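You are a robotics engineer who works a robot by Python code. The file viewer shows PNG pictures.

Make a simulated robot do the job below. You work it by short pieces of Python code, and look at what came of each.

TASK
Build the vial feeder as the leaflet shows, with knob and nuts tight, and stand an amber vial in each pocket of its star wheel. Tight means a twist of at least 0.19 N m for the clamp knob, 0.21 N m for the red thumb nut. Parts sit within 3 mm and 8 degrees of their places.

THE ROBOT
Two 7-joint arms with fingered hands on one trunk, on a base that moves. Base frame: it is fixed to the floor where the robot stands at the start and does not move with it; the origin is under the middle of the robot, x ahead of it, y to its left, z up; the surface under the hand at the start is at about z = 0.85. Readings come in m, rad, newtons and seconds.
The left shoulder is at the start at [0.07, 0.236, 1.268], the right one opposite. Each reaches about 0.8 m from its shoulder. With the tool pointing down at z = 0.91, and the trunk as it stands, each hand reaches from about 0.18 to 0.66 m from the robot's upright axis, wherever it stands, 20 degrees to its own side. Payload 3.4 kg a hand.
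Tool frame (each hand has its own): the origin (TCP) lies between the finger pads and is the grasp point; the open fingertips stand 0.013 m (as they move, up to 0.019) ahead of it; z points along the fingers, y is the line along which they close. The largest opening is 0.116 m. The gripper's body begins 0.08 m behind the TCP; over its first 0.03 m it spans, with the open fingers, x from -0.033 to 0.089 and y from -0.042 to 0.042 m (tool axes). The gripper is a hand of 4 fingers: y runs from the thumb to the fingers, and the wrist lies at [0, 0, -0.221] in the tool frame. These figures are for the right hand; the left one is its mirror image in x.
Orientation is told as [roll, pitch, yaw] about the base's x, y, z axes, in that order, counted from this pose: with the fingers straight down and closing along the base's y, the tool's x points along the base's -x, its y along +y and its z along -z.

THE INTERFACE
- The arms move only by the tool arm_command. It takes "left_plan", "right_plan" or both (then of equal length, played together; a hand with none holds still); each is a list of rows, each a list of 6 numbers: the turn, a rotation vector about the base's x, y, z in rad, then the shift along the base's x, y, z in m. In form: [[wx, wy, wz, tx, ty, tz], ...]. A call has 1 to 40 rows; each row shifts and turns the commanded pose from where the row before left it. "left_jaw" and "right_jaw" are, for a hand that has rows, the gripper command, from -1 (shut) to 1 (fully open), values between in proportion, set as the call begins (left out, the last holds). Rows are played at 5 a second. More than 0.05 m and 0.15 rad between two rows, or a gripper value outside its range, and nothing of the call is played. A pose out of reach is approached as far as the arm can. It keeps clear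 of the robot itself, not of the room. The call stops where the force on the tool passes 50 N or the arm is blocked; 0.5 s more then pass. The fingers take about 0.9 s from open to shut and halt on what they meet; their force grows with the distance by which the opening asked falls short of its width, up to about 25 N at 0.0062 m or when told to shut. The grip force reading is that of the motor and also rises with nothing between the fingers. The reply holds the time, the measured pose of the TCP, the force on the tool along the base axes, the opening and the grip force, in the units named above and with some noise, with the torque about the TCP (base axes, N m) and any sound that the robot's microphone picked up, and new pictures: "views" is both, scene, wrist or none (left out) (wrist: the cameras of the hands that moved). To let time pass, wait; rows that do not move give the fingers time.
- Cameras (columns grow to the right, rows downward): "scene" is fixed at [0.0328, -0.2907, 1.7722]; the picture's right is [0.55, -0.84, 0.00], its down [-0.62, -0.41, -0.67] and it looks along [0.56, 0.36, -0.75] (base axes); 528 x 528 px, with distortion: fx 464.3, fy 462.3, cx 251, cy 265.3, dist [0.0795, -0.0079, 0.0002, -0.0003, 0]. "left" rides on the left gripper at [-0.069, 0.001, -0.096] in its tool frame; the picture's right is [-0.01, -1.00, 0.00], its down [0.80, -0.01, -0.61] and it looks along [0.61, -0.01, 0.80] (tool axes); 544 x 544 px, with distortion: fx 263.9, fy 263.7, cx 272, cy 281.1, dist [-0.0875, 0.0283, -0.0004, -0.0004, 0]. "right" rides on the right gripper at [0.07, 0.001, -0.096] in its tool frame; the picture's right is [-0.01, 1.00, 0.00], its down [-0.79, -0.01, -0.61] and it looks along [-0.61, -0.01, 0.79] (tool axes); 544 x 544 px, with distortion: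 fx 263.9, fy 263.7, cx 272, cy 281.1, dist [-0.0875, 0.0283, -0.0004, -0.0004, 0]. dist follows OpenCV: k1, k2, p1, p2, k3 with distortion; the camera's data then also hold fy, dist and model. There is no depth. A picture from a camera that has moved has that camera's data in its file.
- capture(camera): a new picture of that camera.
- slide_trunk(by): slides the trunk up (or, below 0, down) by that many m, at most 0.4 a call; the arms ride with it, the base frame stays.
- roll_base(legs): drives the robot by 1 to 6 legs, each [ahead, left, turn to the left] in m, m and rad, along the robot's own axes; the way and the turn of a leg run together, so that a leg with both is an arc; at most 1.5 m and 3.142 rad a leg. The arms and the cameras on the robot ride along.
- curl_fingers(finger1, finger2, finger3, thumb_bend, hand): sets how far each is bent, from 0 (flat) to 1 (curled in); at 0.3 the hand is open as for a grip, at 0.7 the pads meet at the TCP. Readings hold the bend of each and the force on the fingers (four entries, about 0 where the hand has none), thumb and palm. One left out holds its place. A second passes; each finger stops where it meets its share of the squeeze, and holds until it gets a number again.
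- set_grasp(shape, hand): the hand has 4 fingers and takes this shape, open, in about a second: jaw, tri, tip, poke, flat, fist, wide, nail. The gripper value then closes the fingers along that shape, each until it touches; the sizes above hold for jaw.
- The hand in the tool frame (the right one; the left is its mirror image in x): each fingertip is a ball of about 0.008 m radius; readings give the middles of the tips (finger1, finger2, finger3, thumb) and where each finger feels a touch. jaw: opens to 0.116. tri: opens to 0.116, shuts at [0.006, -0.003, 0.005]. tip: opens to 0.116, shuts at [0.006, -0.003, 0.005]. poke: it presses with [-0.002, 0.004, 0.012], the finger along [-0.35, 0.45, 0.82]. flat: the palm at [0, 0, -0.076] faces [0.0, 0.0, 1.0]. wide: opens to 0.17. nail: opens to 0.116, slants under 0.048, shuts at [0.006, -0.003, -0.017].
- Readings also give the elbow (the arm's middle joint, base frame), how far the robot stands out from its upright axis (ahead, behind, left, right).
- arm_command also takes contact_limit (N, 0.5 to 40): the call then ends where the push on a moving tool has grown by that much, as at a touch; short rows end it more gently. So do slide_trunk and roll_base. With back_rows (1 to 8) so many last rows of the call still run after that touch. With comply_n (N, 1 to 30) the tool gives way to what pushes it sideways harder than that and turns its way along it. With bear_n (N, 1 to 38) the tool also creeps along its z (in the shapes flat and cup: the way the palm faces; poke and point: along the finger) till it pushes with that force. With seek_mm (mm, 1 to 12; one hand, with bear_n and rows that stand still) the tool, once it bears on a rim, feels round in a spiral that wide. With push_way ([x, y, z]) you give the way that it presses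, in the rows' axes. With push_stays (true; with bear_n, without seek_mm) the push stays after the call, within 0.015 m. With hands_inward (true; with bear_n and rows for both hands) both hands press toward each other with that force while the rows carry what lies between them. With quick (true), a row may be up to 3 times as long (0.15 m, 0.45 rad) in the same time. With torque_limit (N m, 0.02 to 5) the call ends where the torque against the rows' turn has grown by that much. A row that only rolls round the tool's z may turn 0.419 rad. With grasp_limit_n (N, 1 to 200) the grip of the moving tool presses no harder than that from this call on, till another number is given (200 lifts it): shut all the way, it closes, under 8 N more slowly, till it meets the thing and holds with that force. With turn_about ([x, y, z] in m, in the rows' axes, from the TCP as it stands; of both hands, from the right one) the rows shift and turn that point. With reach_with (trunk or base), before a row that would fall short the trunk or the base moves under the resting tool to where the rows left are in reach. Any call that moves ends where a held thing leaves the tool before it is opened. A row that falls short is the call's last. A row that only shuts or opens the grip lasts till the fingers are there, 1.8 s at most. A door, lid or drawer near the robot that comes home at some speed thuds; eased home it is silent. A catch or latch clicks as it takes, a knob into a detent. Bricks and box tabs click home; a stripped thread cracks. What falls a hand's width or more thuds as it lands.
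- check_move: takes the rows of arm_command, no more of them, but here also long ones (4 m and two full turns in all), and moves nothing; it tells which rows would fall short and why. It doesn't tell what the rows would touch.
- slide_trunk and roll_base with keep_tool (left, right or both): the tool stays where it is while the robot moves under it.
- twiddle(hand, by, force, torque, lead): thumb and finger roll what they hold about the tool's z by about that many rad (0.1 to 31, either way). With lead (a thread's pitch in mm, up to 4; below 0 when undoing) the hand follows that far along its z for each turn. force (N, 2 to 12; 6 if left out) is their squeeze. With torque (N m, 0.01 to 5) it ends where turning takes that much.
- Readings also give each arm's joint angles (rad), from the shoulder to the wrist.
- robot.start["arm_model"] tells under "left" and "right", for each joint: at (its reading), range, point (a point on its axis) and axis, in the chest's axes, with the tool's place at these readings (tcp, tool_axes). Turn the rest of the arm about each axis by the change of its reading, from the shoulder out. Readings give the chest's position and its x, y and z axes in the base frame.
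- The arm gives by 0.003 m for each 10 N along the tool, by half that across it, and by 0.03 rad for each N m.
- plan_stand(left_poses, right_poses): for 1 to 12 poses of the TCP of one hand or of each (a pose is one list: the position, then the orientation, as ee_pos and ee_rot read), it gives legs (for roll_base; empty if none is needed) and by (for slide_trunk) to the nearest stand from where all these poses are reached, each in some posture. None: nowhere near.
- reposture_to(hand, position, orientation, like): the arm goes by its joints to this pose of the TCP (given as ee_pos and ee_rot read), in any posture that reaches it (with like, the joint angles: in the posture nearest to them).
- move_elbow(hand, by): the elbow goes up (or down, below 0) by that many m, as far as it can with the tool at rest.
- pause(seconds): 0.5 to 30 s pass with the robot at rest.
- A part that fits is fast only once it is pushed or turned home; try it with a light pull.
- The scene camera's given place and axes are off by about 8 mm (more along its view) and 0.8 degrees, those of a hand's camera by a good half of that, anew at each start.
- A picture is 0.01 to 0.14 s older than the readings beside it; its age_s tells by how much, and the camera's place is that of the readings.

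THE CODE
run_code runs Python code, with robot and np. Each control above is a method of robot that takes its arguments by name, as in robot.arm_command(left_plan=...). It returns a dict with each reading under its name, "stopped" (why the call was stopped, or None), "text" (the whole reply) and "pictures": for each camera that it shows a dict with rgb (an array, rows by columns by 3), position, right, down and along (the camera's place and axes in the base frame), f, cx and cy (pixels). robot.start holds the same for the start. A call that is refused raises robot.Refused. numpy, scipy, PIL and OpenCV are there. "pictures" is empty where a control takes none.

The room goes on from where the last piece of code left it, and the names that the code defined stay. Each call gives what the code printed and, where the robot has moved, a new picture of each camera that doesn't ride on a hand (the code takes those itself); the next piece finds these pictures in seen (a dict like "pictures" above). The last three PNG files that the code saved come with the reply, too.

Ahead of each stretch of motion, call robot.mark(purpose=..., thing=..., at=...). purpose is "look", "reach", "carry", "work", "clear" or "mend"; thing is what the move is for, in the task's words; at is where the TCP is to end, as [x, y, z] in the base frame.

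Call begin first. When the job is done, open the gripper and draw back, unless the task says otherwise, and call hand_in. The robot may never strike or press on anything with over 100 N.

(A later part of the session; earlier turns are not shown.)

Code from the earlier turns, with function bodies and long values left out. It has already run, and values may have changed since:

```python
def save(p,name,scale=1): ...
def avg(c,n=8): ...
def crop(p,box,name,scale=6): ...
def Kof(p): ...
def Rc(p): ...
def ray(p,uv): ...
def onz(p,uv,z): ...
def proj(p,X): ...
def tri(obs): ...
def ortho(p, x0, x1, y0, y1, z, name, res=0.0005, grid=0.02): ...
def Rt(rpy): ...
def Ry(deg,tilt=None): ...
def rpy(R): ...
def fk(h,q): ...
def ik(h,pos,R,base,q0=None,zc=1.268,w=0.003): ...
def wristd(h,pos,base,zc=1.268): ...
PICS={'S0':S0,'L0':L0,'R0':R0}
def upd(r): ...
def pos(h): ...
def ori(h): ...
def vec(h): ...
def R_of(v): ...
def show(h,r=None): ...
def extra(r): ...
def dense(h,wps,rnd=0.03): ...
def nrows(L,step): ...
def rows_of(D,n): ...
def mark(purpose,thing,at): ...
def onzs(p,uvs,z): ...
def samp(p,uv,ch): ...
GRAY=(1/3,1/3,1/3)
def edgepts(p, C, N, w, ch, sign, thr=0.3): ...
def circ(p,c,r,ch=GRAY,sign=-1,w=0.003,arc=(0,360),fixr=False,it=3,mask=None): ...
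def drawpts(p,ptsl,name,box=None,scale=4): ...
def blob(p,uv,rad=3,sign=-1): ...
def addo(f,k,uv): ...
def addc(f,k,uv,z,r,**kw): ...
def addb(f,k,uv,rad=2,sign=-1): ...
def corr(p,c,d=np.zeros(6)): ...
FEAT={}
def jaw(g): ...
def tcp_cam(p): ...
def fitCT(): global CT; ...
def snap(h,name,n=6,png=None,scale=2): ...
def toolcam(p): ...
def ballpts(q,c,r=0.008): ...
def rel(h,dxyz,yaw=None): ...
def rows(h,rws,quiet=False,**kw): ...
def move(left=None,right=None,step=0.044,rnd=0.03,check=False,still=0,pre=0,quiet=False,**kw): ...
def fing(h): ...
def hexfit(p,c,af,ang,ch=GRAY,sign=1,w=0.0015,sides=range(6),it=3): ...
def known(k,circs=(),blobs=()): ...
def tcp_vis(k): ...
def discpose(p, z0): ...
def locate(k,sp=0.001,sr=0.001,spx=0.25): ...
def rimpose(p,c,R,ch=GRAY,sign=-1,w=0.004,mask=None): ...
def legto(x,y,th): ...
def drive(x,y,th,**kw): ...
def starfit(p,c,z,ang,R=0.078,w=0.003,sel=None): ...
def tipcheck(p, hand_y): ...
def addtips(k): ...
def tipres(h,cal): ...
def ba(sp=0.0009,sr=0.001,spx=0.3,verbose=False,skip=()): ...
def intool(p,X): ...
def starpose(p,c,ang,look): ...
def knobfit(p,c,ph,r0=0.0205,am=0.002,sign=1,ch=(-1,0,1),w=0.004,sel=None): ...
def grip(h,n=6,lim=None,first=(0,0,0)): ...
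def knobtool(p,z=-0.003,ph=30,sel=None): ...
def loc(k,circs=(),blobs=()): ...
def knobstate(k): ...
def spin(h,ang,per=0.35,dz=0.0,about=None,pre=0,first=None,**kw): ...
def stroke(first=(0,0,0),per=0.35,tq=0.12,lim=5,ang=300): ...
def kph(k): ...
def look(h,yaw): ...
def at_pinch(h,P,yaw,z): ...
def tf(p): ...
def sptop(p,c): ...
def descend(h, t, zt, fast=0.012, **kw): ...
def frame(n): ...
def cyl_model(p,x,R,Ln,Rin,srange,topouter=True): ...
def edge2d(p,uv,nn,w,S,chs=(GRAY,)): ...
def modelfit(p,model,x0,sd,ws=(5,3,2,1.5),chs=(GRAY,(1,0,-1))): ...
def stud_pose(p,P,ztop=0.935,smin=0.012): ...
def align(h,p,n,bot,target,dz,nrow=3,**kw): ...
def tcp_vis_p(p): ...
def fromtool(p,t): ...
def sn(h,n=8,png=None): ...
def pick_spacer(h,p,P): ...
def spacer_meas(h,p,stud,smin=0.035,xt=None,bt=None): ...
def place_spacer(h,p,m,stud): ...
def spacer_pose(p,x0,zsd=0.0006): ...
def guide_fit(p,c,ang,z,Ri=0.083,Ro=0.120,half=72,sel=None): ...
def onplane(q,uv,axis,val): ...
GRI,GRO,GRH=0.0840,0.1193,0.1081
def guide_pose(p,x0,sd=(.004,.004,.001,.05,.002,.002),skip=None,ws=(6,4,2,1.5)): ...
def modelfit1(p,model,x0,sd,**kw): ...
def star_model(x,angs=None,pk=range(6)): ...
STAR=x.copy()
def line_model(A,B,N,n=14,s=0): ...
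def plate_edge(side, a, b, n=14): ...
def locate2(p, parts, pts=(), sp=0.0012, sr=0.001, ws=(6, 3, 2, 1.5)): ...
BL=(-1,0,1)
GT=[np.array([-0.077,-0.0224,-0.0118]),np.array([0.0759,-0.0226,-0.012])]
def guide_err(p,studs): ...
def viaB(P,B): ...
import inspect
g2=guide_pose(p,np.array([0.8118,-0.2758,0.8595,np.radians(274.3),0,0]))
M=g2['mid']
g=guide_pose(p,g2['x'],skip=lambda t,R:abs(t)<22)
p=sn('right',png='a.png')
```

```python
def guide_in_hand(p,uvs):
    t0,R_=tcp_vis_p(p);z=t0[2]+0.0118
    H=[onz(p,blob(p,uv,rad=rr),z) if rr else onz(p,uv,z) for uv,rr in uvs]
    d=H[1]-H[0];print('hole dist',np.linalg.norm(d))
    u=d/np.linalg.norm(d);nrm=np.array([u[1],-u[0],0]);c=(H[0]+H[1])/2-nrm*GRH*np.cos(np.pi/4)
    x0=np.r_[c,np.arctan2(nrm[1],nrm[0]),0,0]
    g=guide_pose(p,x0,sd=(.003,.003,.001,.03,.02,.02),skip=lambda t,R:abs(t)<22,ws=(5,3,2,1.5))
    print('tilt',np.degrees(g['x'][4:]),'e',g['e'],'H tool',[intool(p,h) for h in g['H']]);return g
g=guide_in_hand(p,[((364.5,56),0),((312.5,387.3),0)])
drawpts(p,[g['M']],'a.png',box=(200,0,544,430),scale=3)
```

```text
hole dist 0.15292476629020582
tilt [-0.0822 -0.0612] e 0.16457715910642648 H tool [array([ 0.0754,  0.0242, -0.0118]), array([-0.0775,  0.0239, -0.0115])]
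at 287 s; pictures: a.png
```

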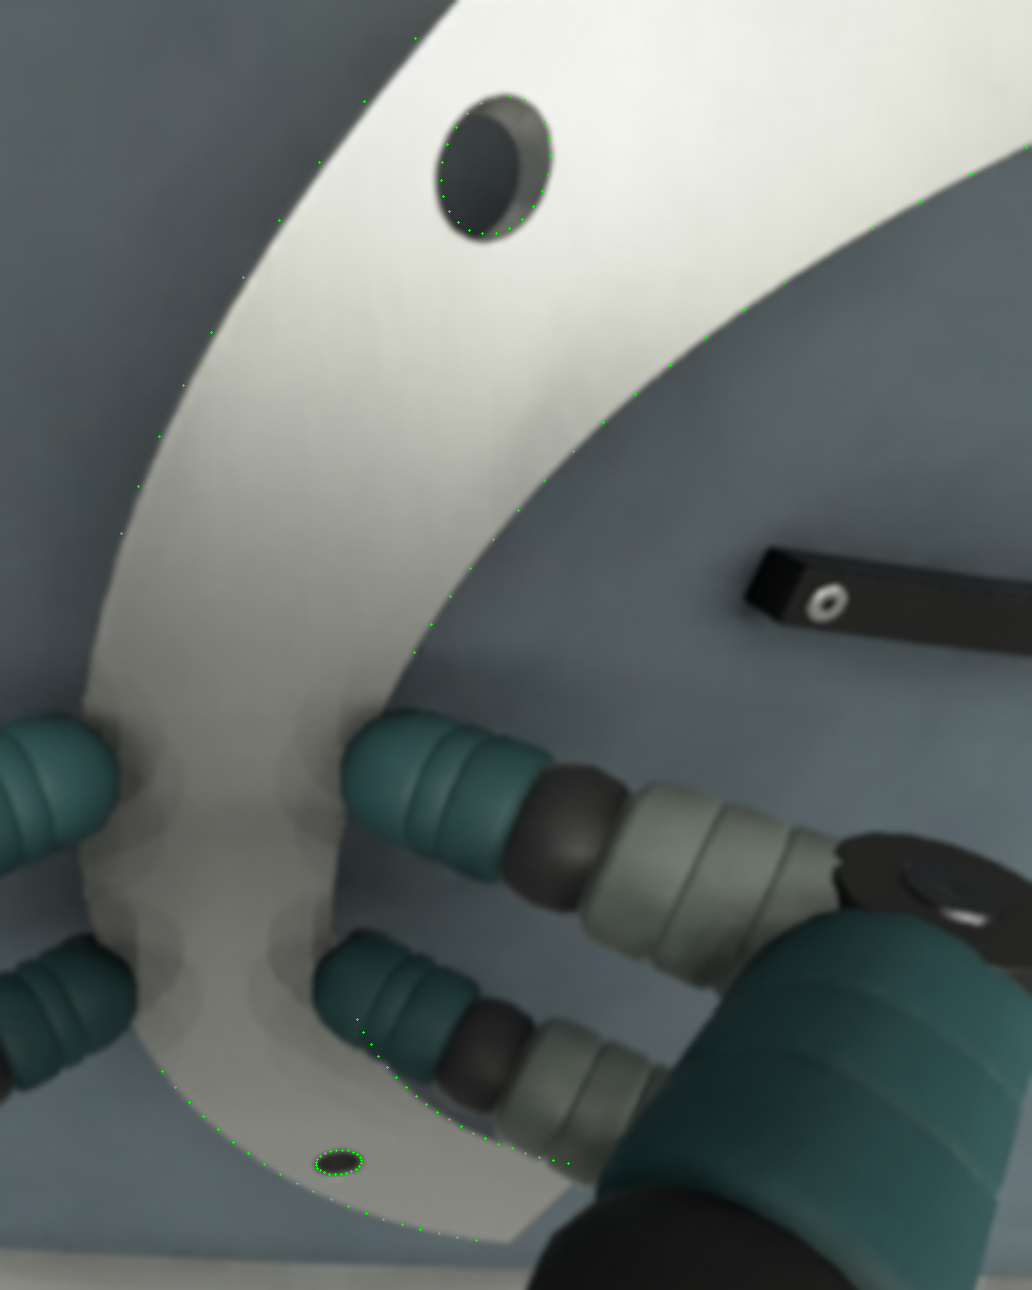

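```python
GT=[intool(p,h) for h in g['H']]
def Rz(a): 
    a=np.radians(a);return np.array([[np.cos(a),-np.sin(a),0],[np.sin(a),np.cos(a),0],[0,0,1]])
R0=np.diag([-1.,1,-1])
S=[FEAT['stFL'],FEAT['stNL']]
aS=np.degrees(np.arctan2(*(S[1]-S[0])[[1,0]]));hv=R0@(GT[1]-GT[0]);aH=np.degrees(np.arctan2(hv[1],hv[0]))
yawp=(aS-aH)%360;T=(S[0]+S[1])/2-Rz(yawp)@R0@((GT[0]+GT[1])/2);print(yawp,T)
wps=[[0.80,-0.35,0.975,12],[0.62,0.06,0.992,140],[T[0],T[1],0.985,yawp],[T[0],T[1],0.947,yawp]]
rc=move(right=wps,check=True)
```

```text
177.83867349303367 [0.5802 0.2634 0.9233]
27 rows: every row is in reach
right fingertips at the last pose, as now bent (base frame): [[0.599, 0.242, 0.963], [0.561, 0.244, 0.962], [0.562, 0.285, 0.963], [0.6, 0.283, 0.963]]
at 287 s; pictures: scene
```

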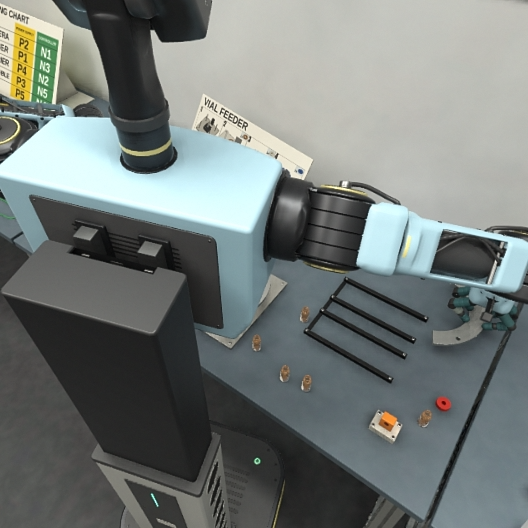

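```python
mark('carry','guide rail',[T[0],T[1],0.916])
move(right=wps,still=1)
p=sn('right',png='a.png');fing('right')
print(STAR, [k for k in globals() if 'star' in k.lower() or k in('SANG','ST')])
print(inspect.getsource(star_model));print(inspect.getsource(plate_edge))
```

```text
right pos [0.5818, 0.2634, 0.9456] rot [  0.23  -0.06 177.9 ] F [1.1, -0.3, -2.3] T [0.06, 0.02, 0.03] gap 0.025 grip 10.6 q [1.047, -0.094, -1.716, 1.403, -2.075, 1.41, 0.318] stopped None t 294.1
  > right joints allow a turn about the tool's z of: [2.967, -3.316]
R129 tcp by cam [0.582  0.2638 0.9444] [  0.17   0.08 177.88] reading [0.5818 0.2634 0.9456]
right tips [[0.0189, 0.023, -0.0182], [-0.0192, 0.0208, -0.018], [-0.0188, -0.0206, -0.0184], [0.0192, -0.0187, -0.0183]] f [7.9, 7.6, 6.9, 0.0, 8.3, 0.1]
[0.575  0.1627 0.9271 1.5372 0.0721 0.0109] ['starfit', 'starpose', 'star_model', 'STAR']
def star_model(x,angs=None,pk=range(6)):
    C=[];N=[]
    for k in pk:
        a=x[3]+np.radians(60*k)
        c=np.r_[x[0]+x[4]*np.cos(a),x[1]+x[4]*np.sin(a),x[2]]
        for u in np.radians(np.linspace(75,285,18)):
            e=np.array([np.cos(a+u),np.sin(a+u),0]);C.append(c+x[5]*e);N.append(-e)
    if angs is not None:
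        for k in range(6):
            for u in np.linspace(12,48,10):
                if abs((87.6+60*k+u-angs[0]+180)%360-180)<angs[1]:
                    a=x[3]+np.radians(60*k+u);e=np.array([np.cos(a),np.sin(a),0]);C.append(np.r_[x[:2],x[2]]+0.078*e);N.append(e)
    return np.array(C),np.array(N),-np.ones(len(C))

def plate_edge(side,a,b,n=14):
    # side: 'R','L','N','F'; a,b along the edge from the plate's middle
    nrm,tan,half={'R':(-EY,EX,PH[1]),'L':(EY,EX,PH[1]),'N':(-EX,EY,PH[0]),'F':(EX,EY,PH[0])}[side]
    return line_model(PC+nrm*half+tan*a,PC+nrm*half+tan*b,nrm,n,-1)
at 294 s; pictures: scene, a.png
```

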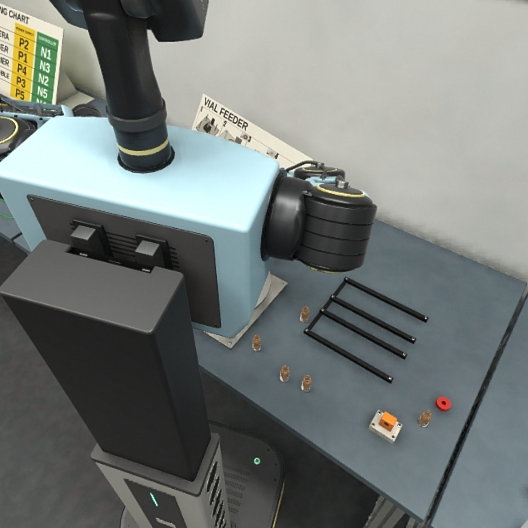

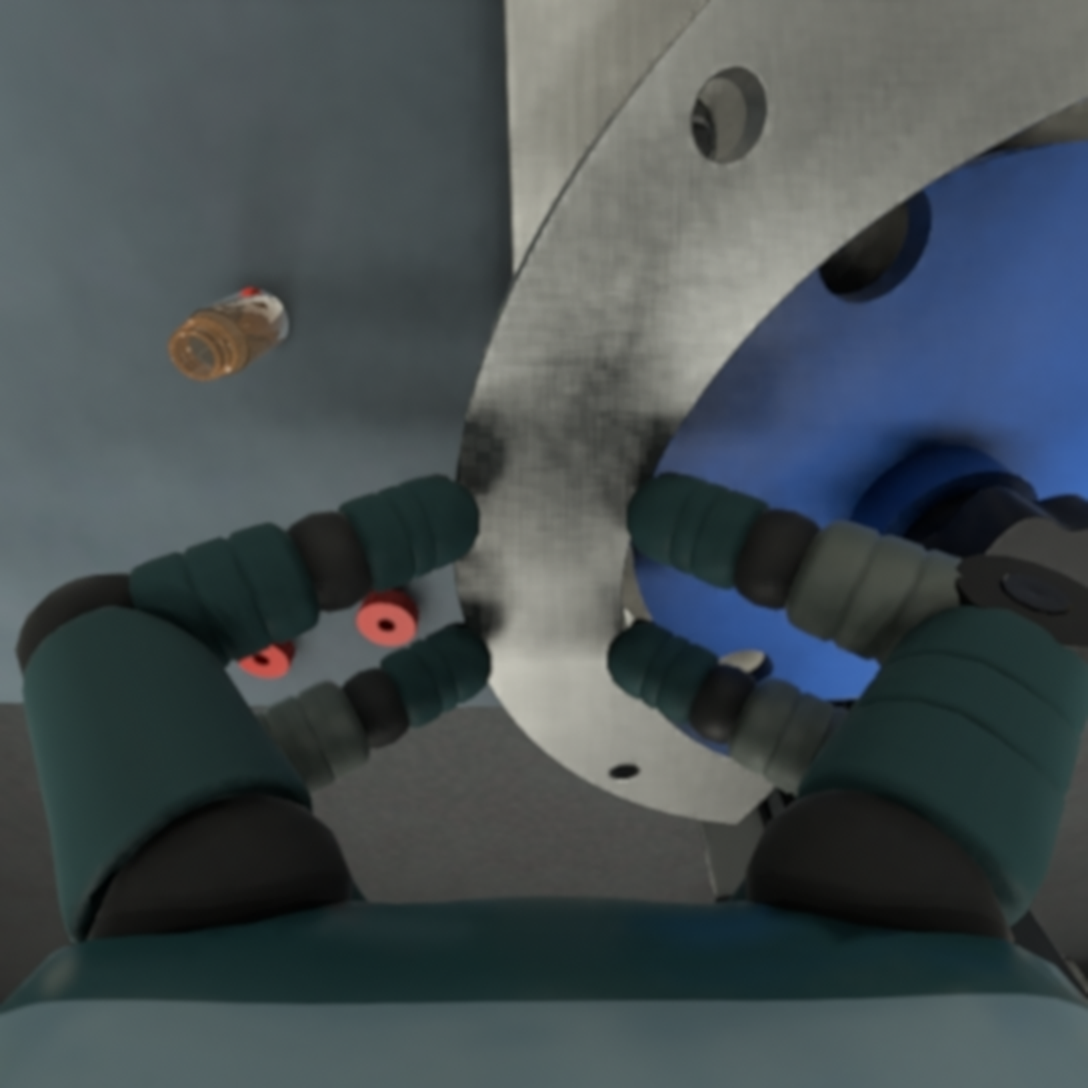

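```python
def vis(p,model,fn):
    C,N,S=model;uv=proj(p,C);k=np.array([fn(u,v) for u,v in uv]);return C[k],N[k],(S[k] if np.ndim(S) else S)
sm=star_model(STAR,(0,30),pk=[5,0,1]);pe=plate_edge('L',0.02,0.11)
drawpts(p,[proj(p,sm[0]),proj(p,pe[0]),proj(p,[FEAT['stFL'],FEAT['nut2'],FEAT['nut1']])],'a.png',box=(100,0,544,400),scale=3)
g=guide_in_hand(p,[((364.5,57.5),0),((312,385.5),0)])
drawpts(p,[g['M']],'b.png',box=(200,0,544,430),scale=3)
```

```text
hole dist 0.15013730888985535
tilt [-0.6778 -0.1889] e 0.1805104803590259 H tool [array([ 0.0751,  0.024 , -0.0118]), array([-0.0777,  0.0237, -0.0102])]
at 294 s; pictures: a.png, b.png
```

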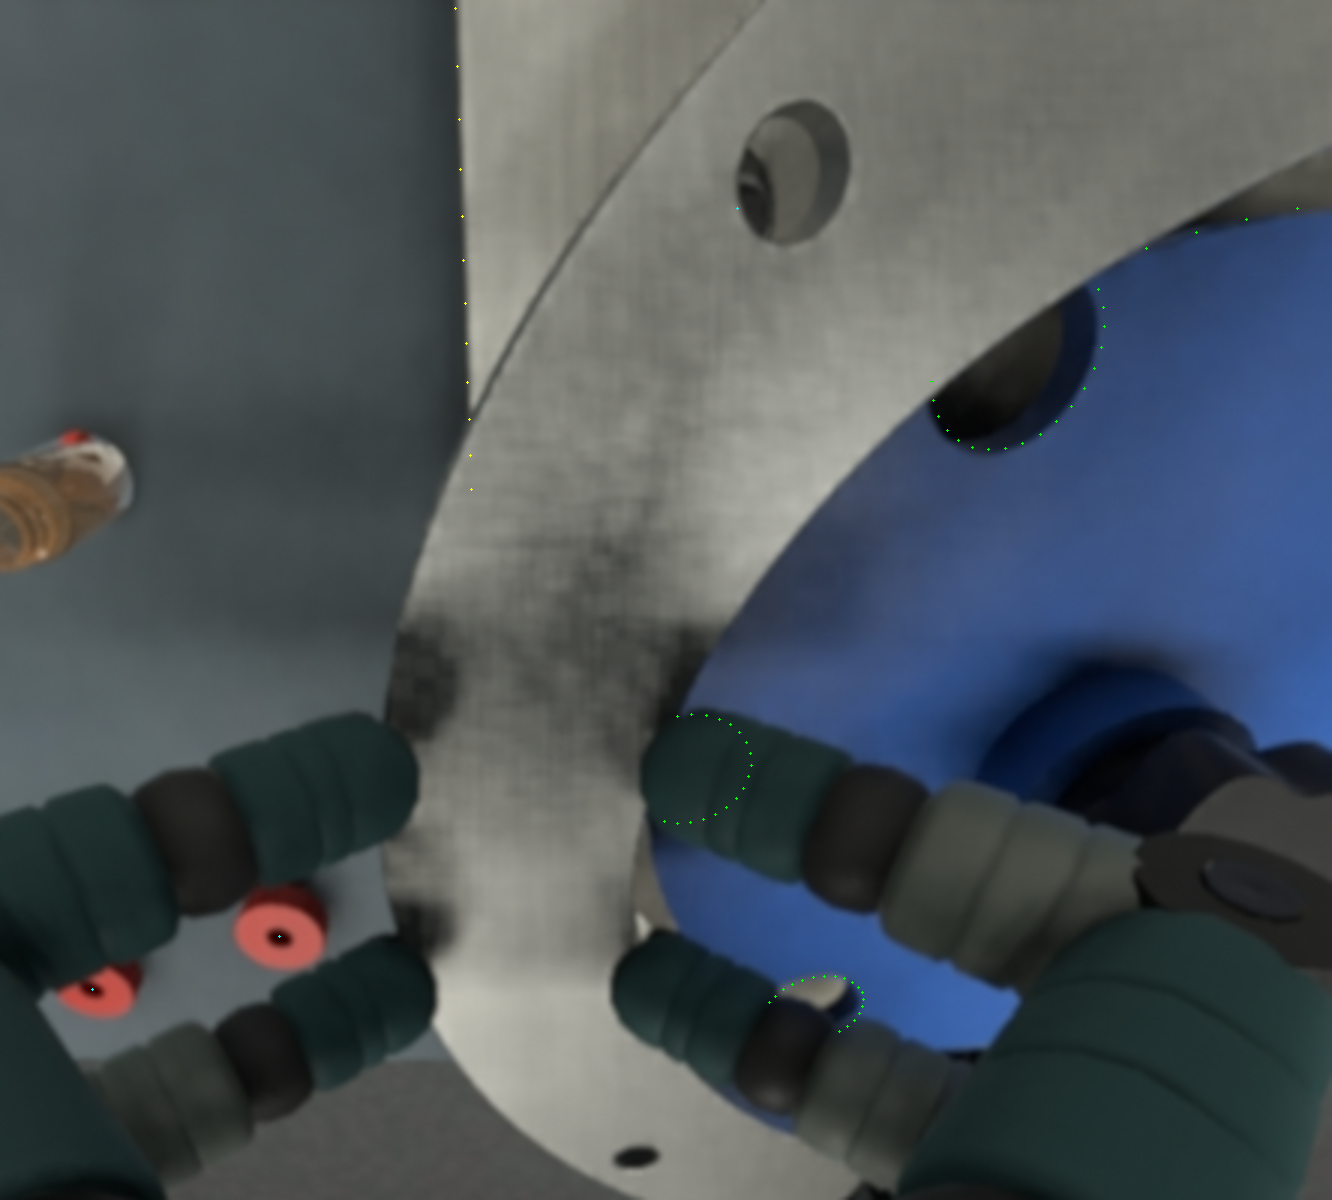

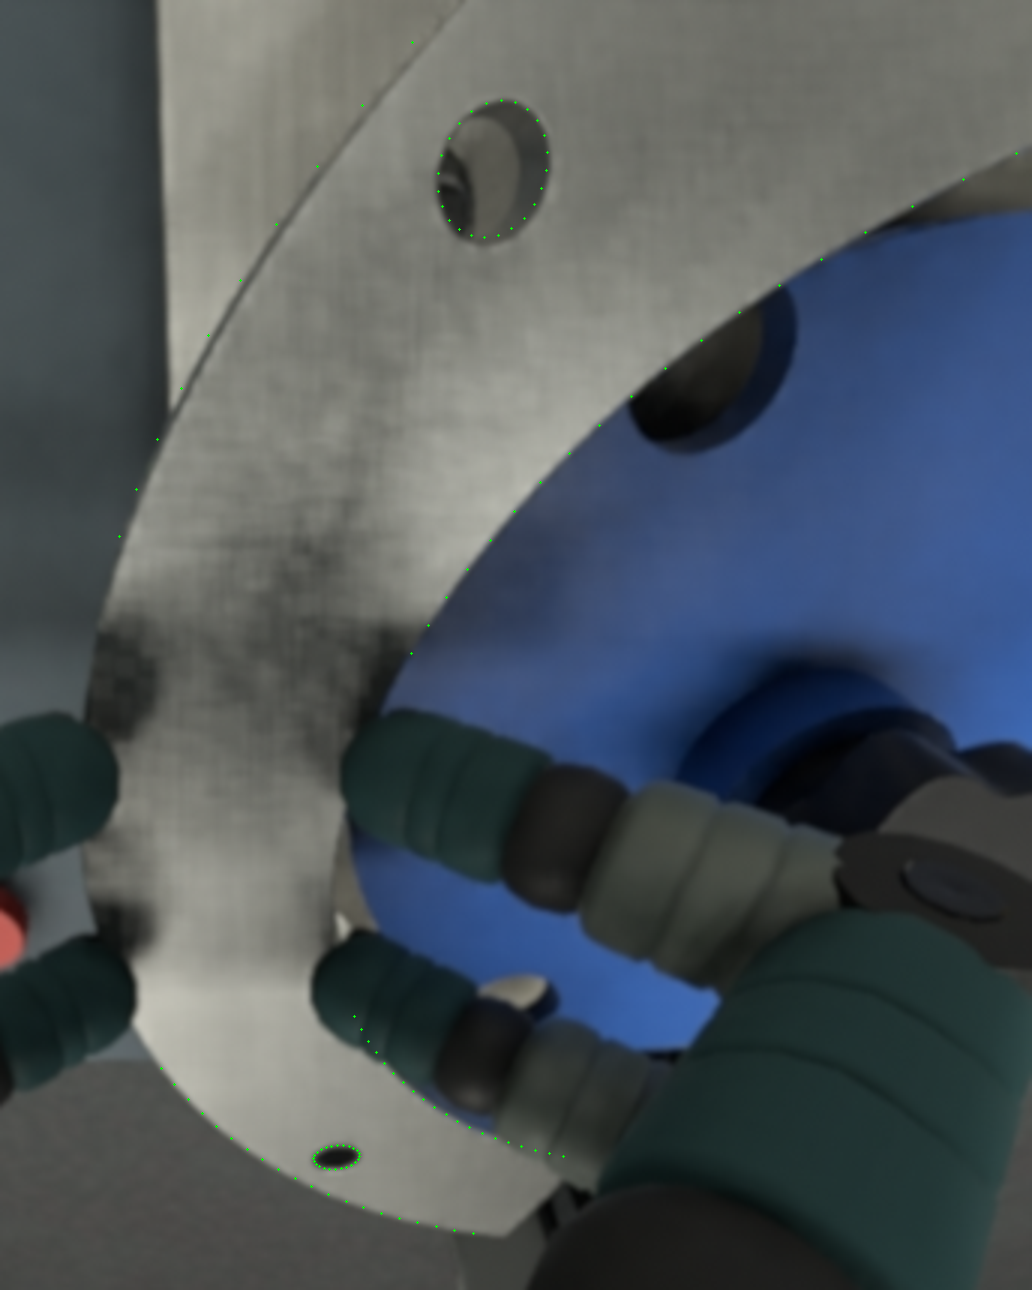

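```python
GT=[intool(p,h) for h in g['H']];GT[0][0]-=0.0002;GT[1][0]-=0.0001
def loc_g2(p):
    sm=star_model(STAR,(0,30),pk=[5,1]);pe=plate_edge('L',0.035,0.11)
    def keep(model):
        C,N,S=model;k=[]
        for X in C:
            # hidden by the held guide?
            t0,R_=tcp_vis_p(p);o=p['position'];zz=t0[2]+0.008;Y=o+(X-o)*(zz-o[2])/(X[2]-o[2])
            c=(fromtool(p,GT[0])+fromtool(p,GT[1]))/2+R_[:,1]*GRH*np.cos(np.pi/4);rr=np.linalg.norm((Y-c)[:2]);uv=proj(p,X)[0]
            k.append((rr<GRI-0.002 or rr>GRO+0.003) and (uv[1]<230 or (uv[1]<335 and uv[0]>368 and uv[1]>318)))
        k=np.array(k);return C[k],N[k],(S[k] if np.ndim(S) else S)
    pts=[(FEAT[n],blob(p,proj(p,FEAT[n])[0],rad=5)) for n in ['nut2']]
    E=locate2(p,[(keep(sm),BL),(keep(pe),GRAY)],pts);return E
E=loc_g2(p)
d,an,hm=guide_err(p,['stFL','stNL']);print(d,np.degrees(an))
drawpts(p,[E,proj(p,[FEAT['stFL'],FEAT['nut2'],FEAT['nut1']])],'a.png',box=(100,0,544,400),scale=3)
```

```text
locate2 [ 0.24 -0.14  1.09  1.43 -0.89  2.97] n 37 res 0.16 [-0. -1.] tcp [0.5823 0.2636 0.9455]
holes [array([0.6564, 0.2371, 0.9575]), array([0.5037, 0.2426, 0.9556])] err [array([-0.0017, -0.0007]), array([-0.0019, -0.0001])] yaw -0.2003529664635792
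[-0.0018 -0.0004 -0.0216] -0.2003529664635792
at 294 s; pictures: a.png
```

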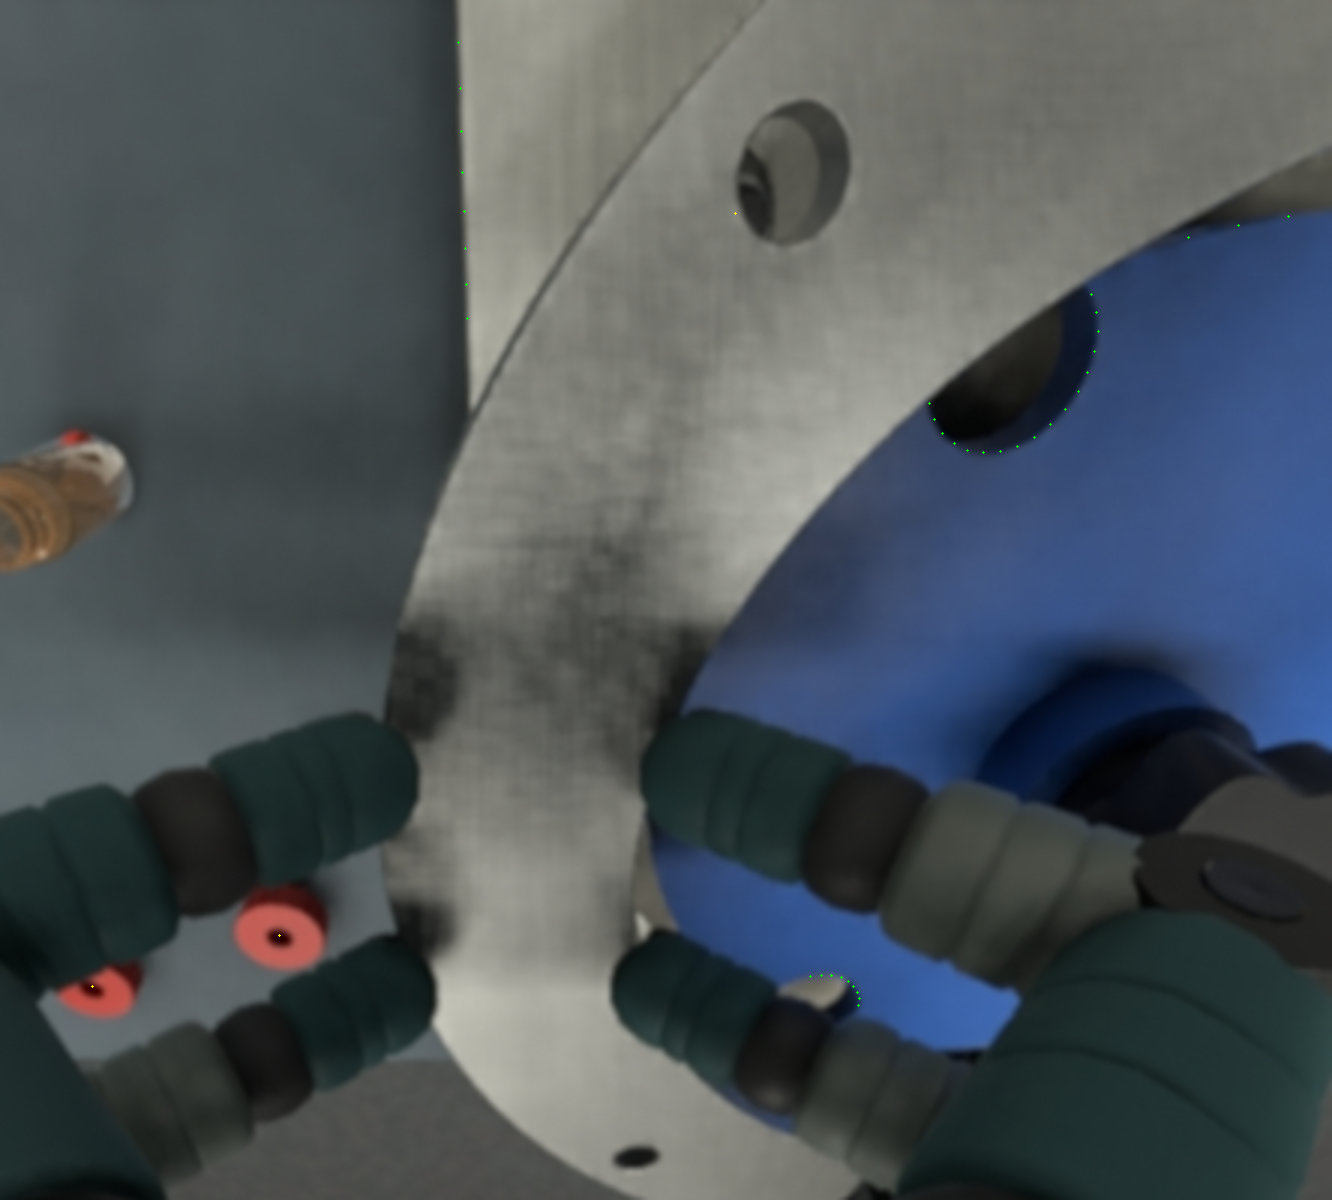

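```python
r=rows('right',[[0,0.006,an/2,-0.0002,-0.0002,-0.005],[0,0.005,an/2,-0.0002,-0.0002,-0.004],[0,0,0,0,0,-0.002]])
p=sn('right');E=loc_g2(p)
d,an,hm=guide_err(p,['stFL','stNL']);print(d,np.degrees(an))
ringFL=FEAT['stFL']+0.004*np.c_[np.cos(np.linspace(0,6.28,24)),np.sin(np.linspace(0,6.28,24)),np.zeros(24)]
drawpts(p,[E,proj(p,ringFL),proj(p,[fromtool(p,t) for t in GT])],'a.png',box=(100,0,544,400),scale=3)
```

```text
right pos [0.5813, 0.2636, 0.9347] rot [  0.46  -0.52 177.79] F [0.2, 0.1, -1.2] T [0.05, 0.01, 0.03] gap 0.025 grip 9.9 q [1.03, -0.103, -1.726, 1.367, -2.077, 1.389, 0.3] stopped None t 295.4
  > right joints allow a turn about the tool's z of: [2.967, -3.316]
R130 tcp by cam [0.5815 0.263  0.9335] [  0.34  -0.47 177.88] reading [0.5813 0.2636 0.9347]
locate2 [ 0.34  0.63  1.71  0.37 -0.68  0.26] n 30 res 0.11 [ 0.2 -1.1] tcp [0.5819 0.2637 0.9352]
holes [array([0.656 , 0.2371, 0.9465]), array([0.5033, 0.243 , 0.9461])] err [array([-0.0013, -0.0006]), array([-0.0015, -0.0005])] yaw -0.04297083917012773
[-0.0014 -0.0006 -0.0114] -0.04297083917012773
at 295 s; pictures: scene, a.png
```

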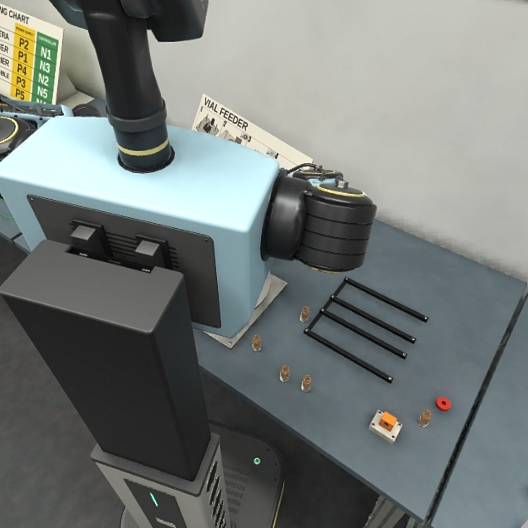

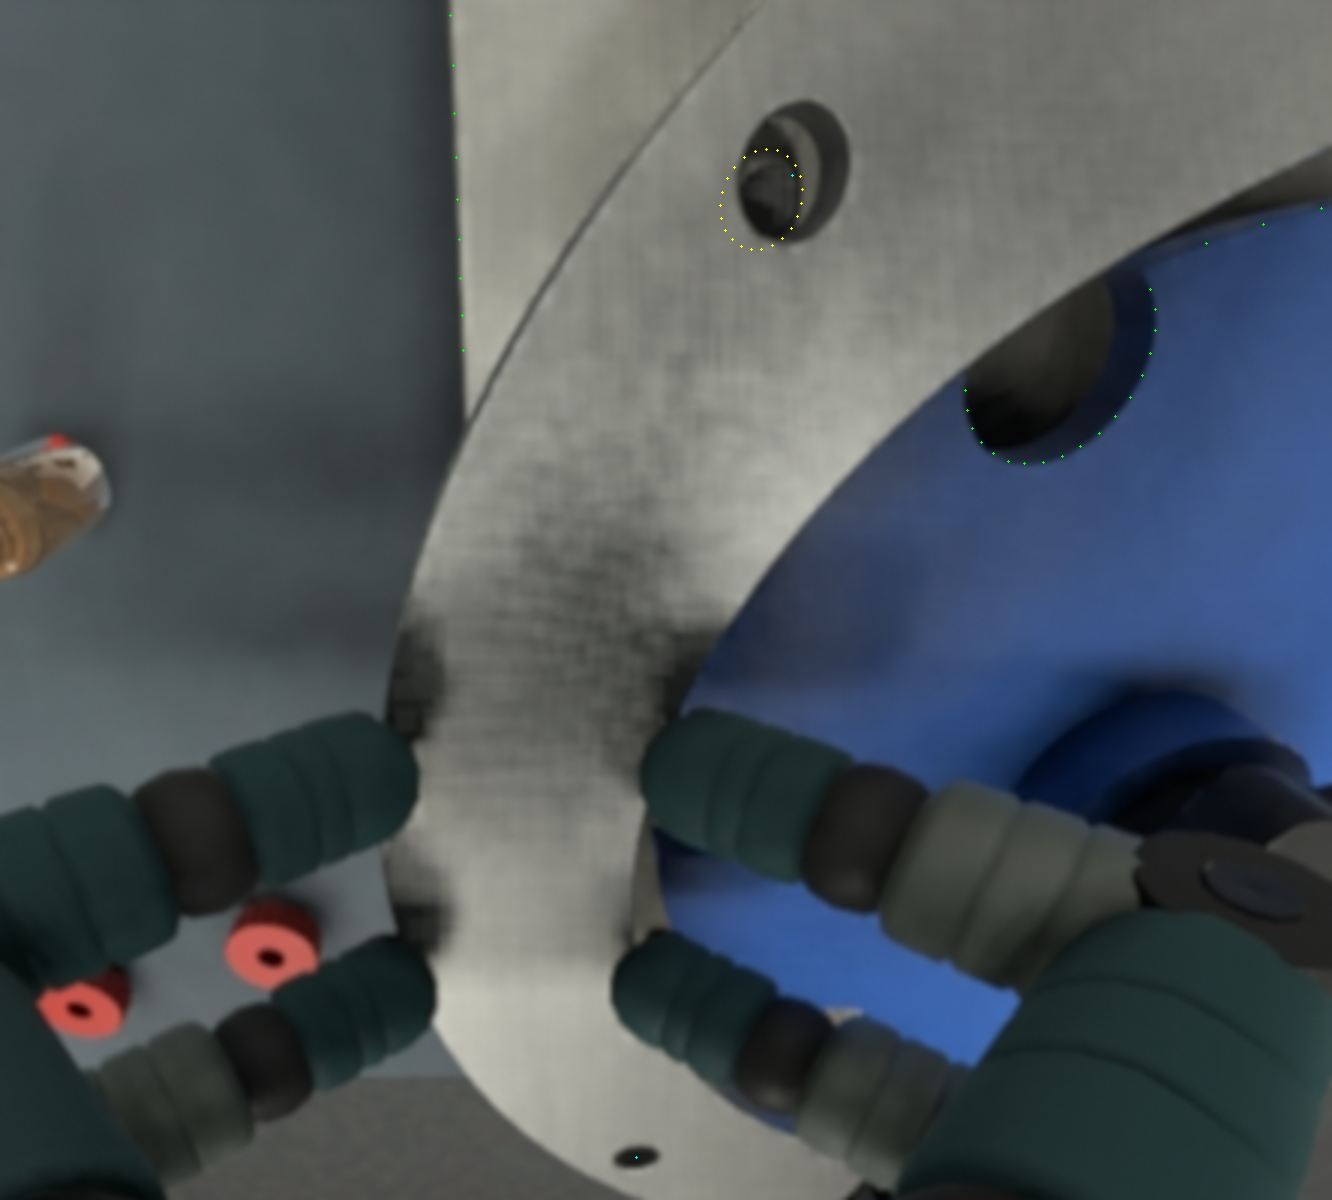

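```python
r=rows('right',[[-0.0013,-0.0005,-0.0015],[0,0,-0.0008]])
p=sn('right');E=loc_g2(p)
d,an,hm=guide_err(p,['stFL','stNL']);print(d,np.degrees(an))
drawpts(p,[E,proj(p,ringFL),proj(p,[fromtool(p,t) for t in GT])],'a.png',box=(320,10,420,110),scale=9)
```

```text
right pos [0.5797, 0.262, 0.9316] rot [  0.46  -0.52 177.67] F [0.4, -0.9, -1.4] T [0.08, 0.0, 0.02] gap 0.025 grip 9.6 q [1.026, -0.101, -1.73, 1.368, -2.08, 1.386, 0.302] stopped None t 296.0
  > right joints allow a turn about the tool's z of: [2.967, -3.316]
R131 tcp by cam [0.5814 0.2623 0.9322] [  0.44  -0.47 177.85] reading [0.5797 0.262  0.9316]
locate2 [-0.31  0.24  1.14  0.27 -0.7   0.31] n 28 res 0.10 [ 0.3 -1. ] tcp [0.5811 0.2626 0.9333]
holes [array([0.6552, 0.2359, 0.9447]), array([0.5026, 0.2419, 0.9443])] err [array([-0.0006,  0.0005]), array([-0.0007,  0.0006])] yaw -0.015277835803105405
[-0.0006  0.0005 -0.0096] -0.015277835803105405
at 296 s; pictures: scene, a.png
```

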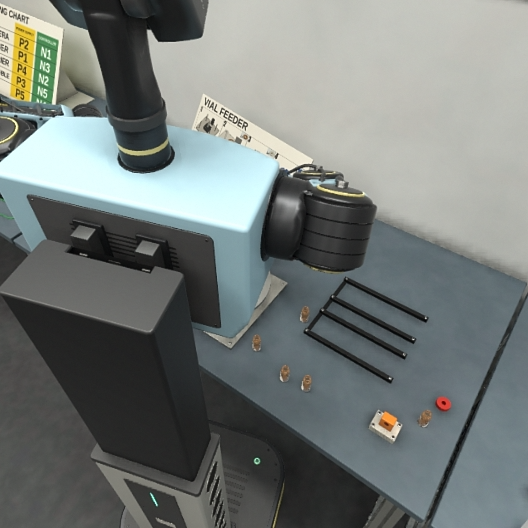

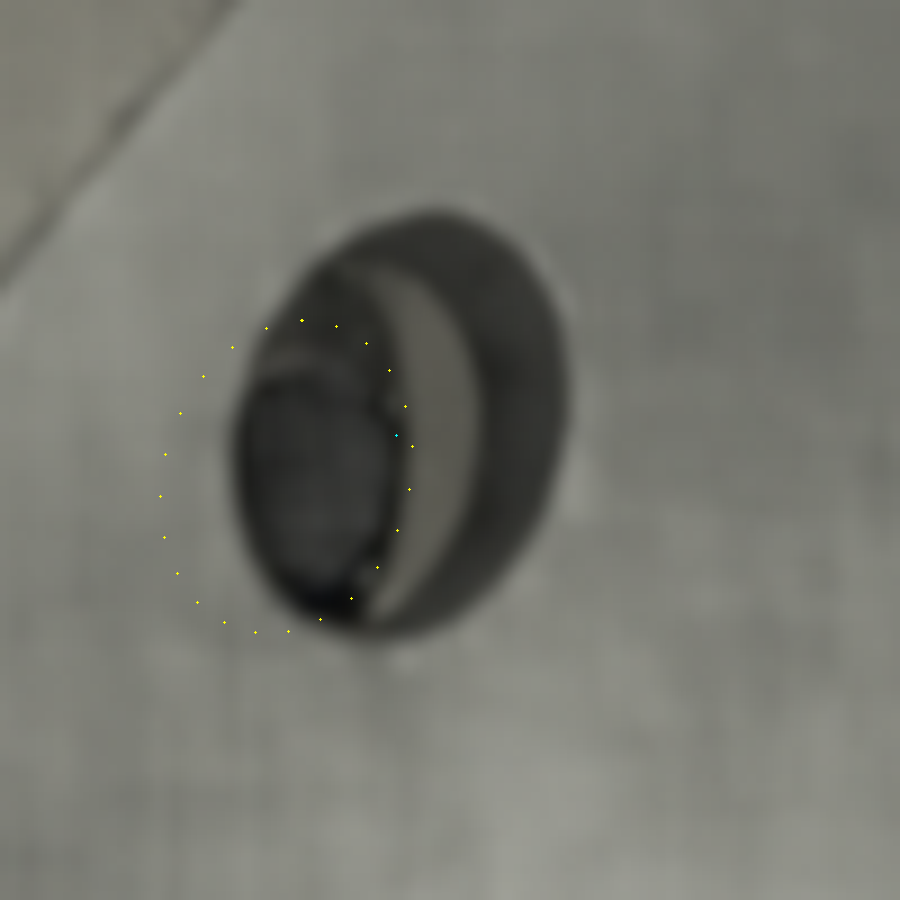

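```python
r=rows('right',[[-0.0004,0.0004,-0.001],[0,0,-0.002],[0,0,-0.003],[0,0,-0.004],[0,0,-0.004],[0,0,-0.003],[0,0,-0.002],[0,0,-0.0015]],contact_limit=3)
fing('right');p=sn('right',png='a.png')
```

```text
right pos [0.5796, 0.2641, 0.9155] rot [  0.57  -0.63 177.79] F [0.1, -0.2, -1.6] T [0.04, 0.04, 0.01] gap 0.025 grip 10.0 q [1.002, -0.117, -1.752, 1.318, -2.094, 1.351, 0.286] stopped stopped in row 8 (right hand): the force on the tool changed by as much as was asked; the commanded pose now lies on the row's line, as far along as the tool got t 298.1
  > right joints allow a turn about the tool's z of: [2.967, -3.316]
  > stopped in row 8 (right hand): the force on the tool changed by as much as was asked; the commanded pose now lies on the row's line, as far along as the tool got
right tips [[0.019, 0.0215, -0.0184], [-0.0188, 0.0207, -0.0182], [-0.0201, -0.0204, -0.017], [0.019, -0.0201, -0.0171]] f [8.1, 8.0, 6.6, 0.1, 8.3, 0.1]
R132 tcp by cam [0.58   0.2629 0.9157] [  0.5   -0.53 177.88] reading [0.5796 0.2641 0.9155]
at 298 s; pictures: scene, a.png
```

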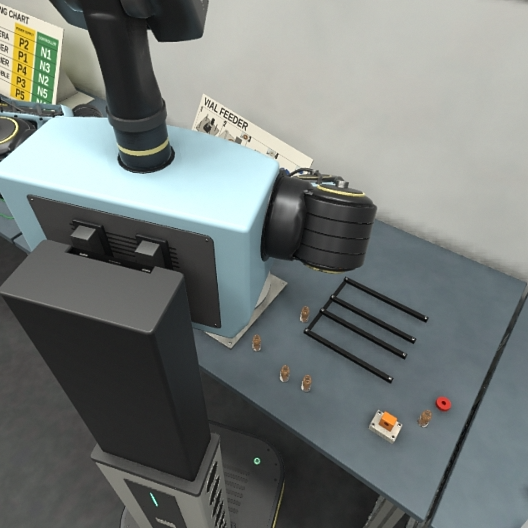

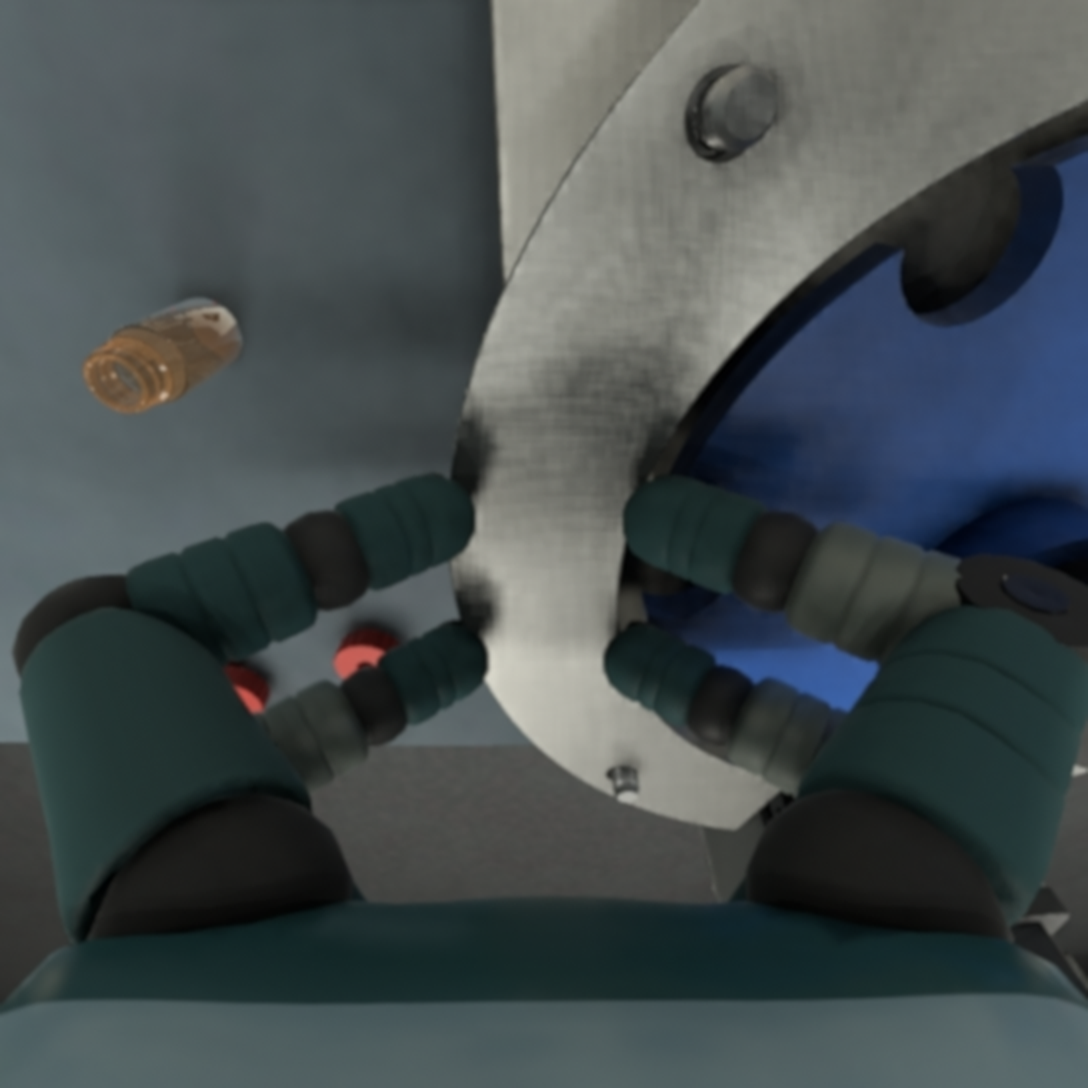

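```python
mark('clear','guide rail',[0.58,0.263,0.985])
r=rows('right',[[0,0,0.0008],[0,0,0.002],[0,0,0.003],[0,0,0.012],[0,0,0.022],[0,0,0.02],[0,0,0.01]],jaw=jaw(0.045))
p=sn('right',png='a.png')
g=guide_pose(p,np.array([0.5752,0.163,0.927,np.radians(87.6),0,0]),skip=lambda t,R:R==GRH or t>25)
print(g['x'],np.degrees(g['x'][3]),g['e'])
print([ (k,np.round(tcp_vis_p(v)[0],2)) for k,v in PICS.items() if v.get('h')=='right' and tcp_vis_p(v)[0][0]>0.75][:30])
```

```text
right pos [0.5783, 0.2623, 0.9861] rot [  0.46  -0.52 177.67] F [0.1, 0.5, 0.6] T [0.02, 0.01, 0.01] gap 0.0448 grip 0.1 q [1.11, -0.075, -1.663, 1.499, -2.018, 1.492, 0.356] stopped None t 300.8
  > right joints allow a turn about the tool's z of: [2.967, -3.316]
R133 tcp by cam [0.5785 0.262  0.9871] [  0.5   -0.47 177.92] reading [0.5783 0.2623 0.9861]
[ 0.5737  0.1628  0.9278  1.5582  0.0149 -0.0005] 89.27899521911381 0.10286189472855119
[('R6', array([ 0.93, -0.14,  0.91])), ('R7', array([ 0.93, -0.14,  0.87])), ('R8', array([ 0.93, -0.14,  0.87])), ('R126', array([ 0.81, -0.37,  0.98])), ('R127', array([ 0.82, -0.37,  0.87])), ('R128', array([ 0.82, -0.38,  0.89]))]
at 301 s; pictures: scene, a.png
```

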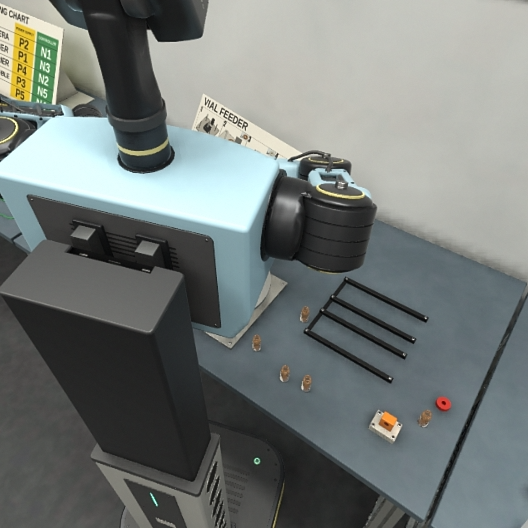

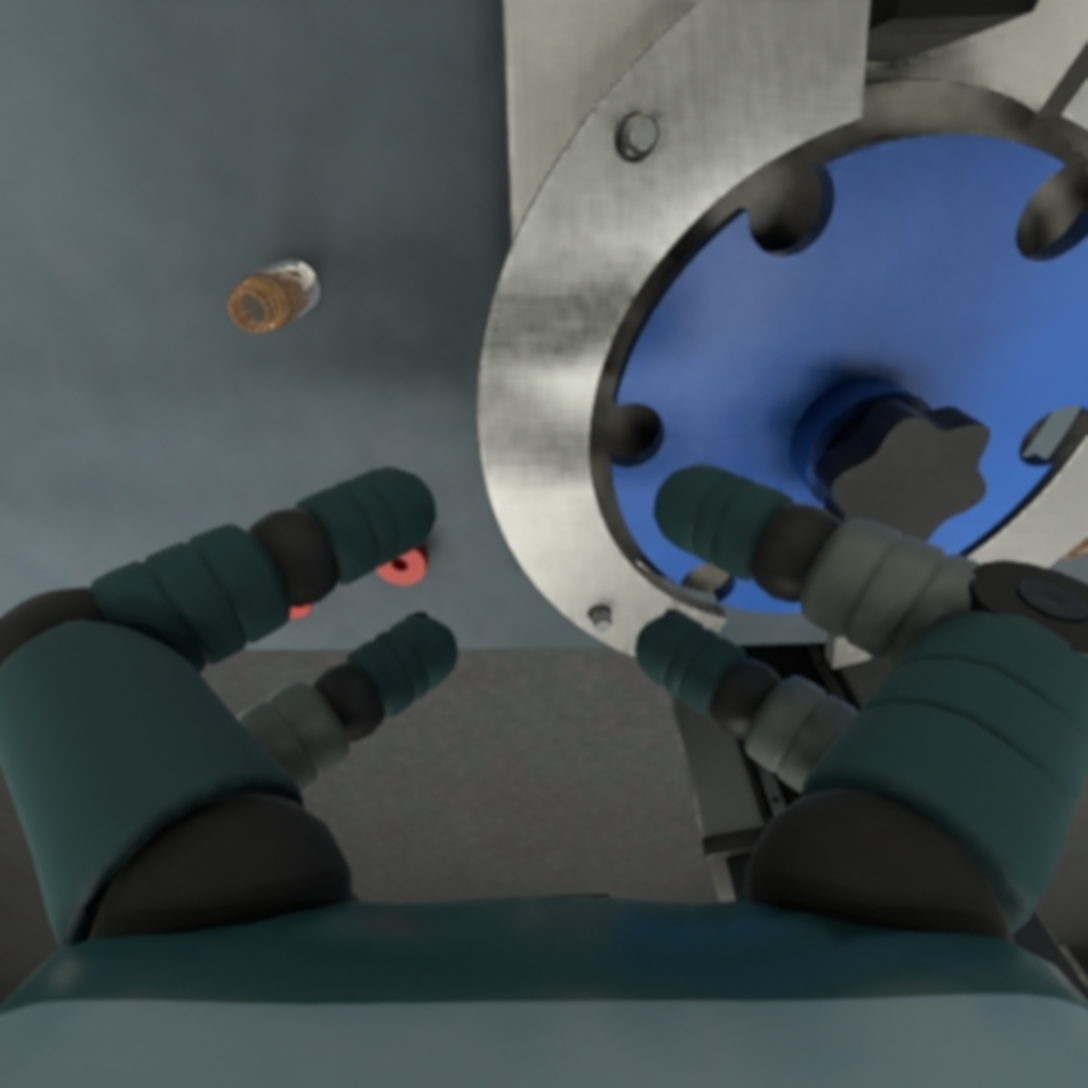

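```python
save(PICS['R6'],'a.png',2)
c=[]
for k,v in PICS.items():
    if 'h' not in v: continue
    X=np.array([0.92,0.05,0.86]);cc=(X-v['position'])@Rc(v)
    if cc[2]>0:
        uv=proj(v,X)[0]
        if 20<uv[0]<524 and 20<uv[1]<260: c.append((k,np.round(uv),round(float(np.linalg.norm(cc)),2)))
print(c)
```

```text
[]
at 301 s; pictures: a.png
```

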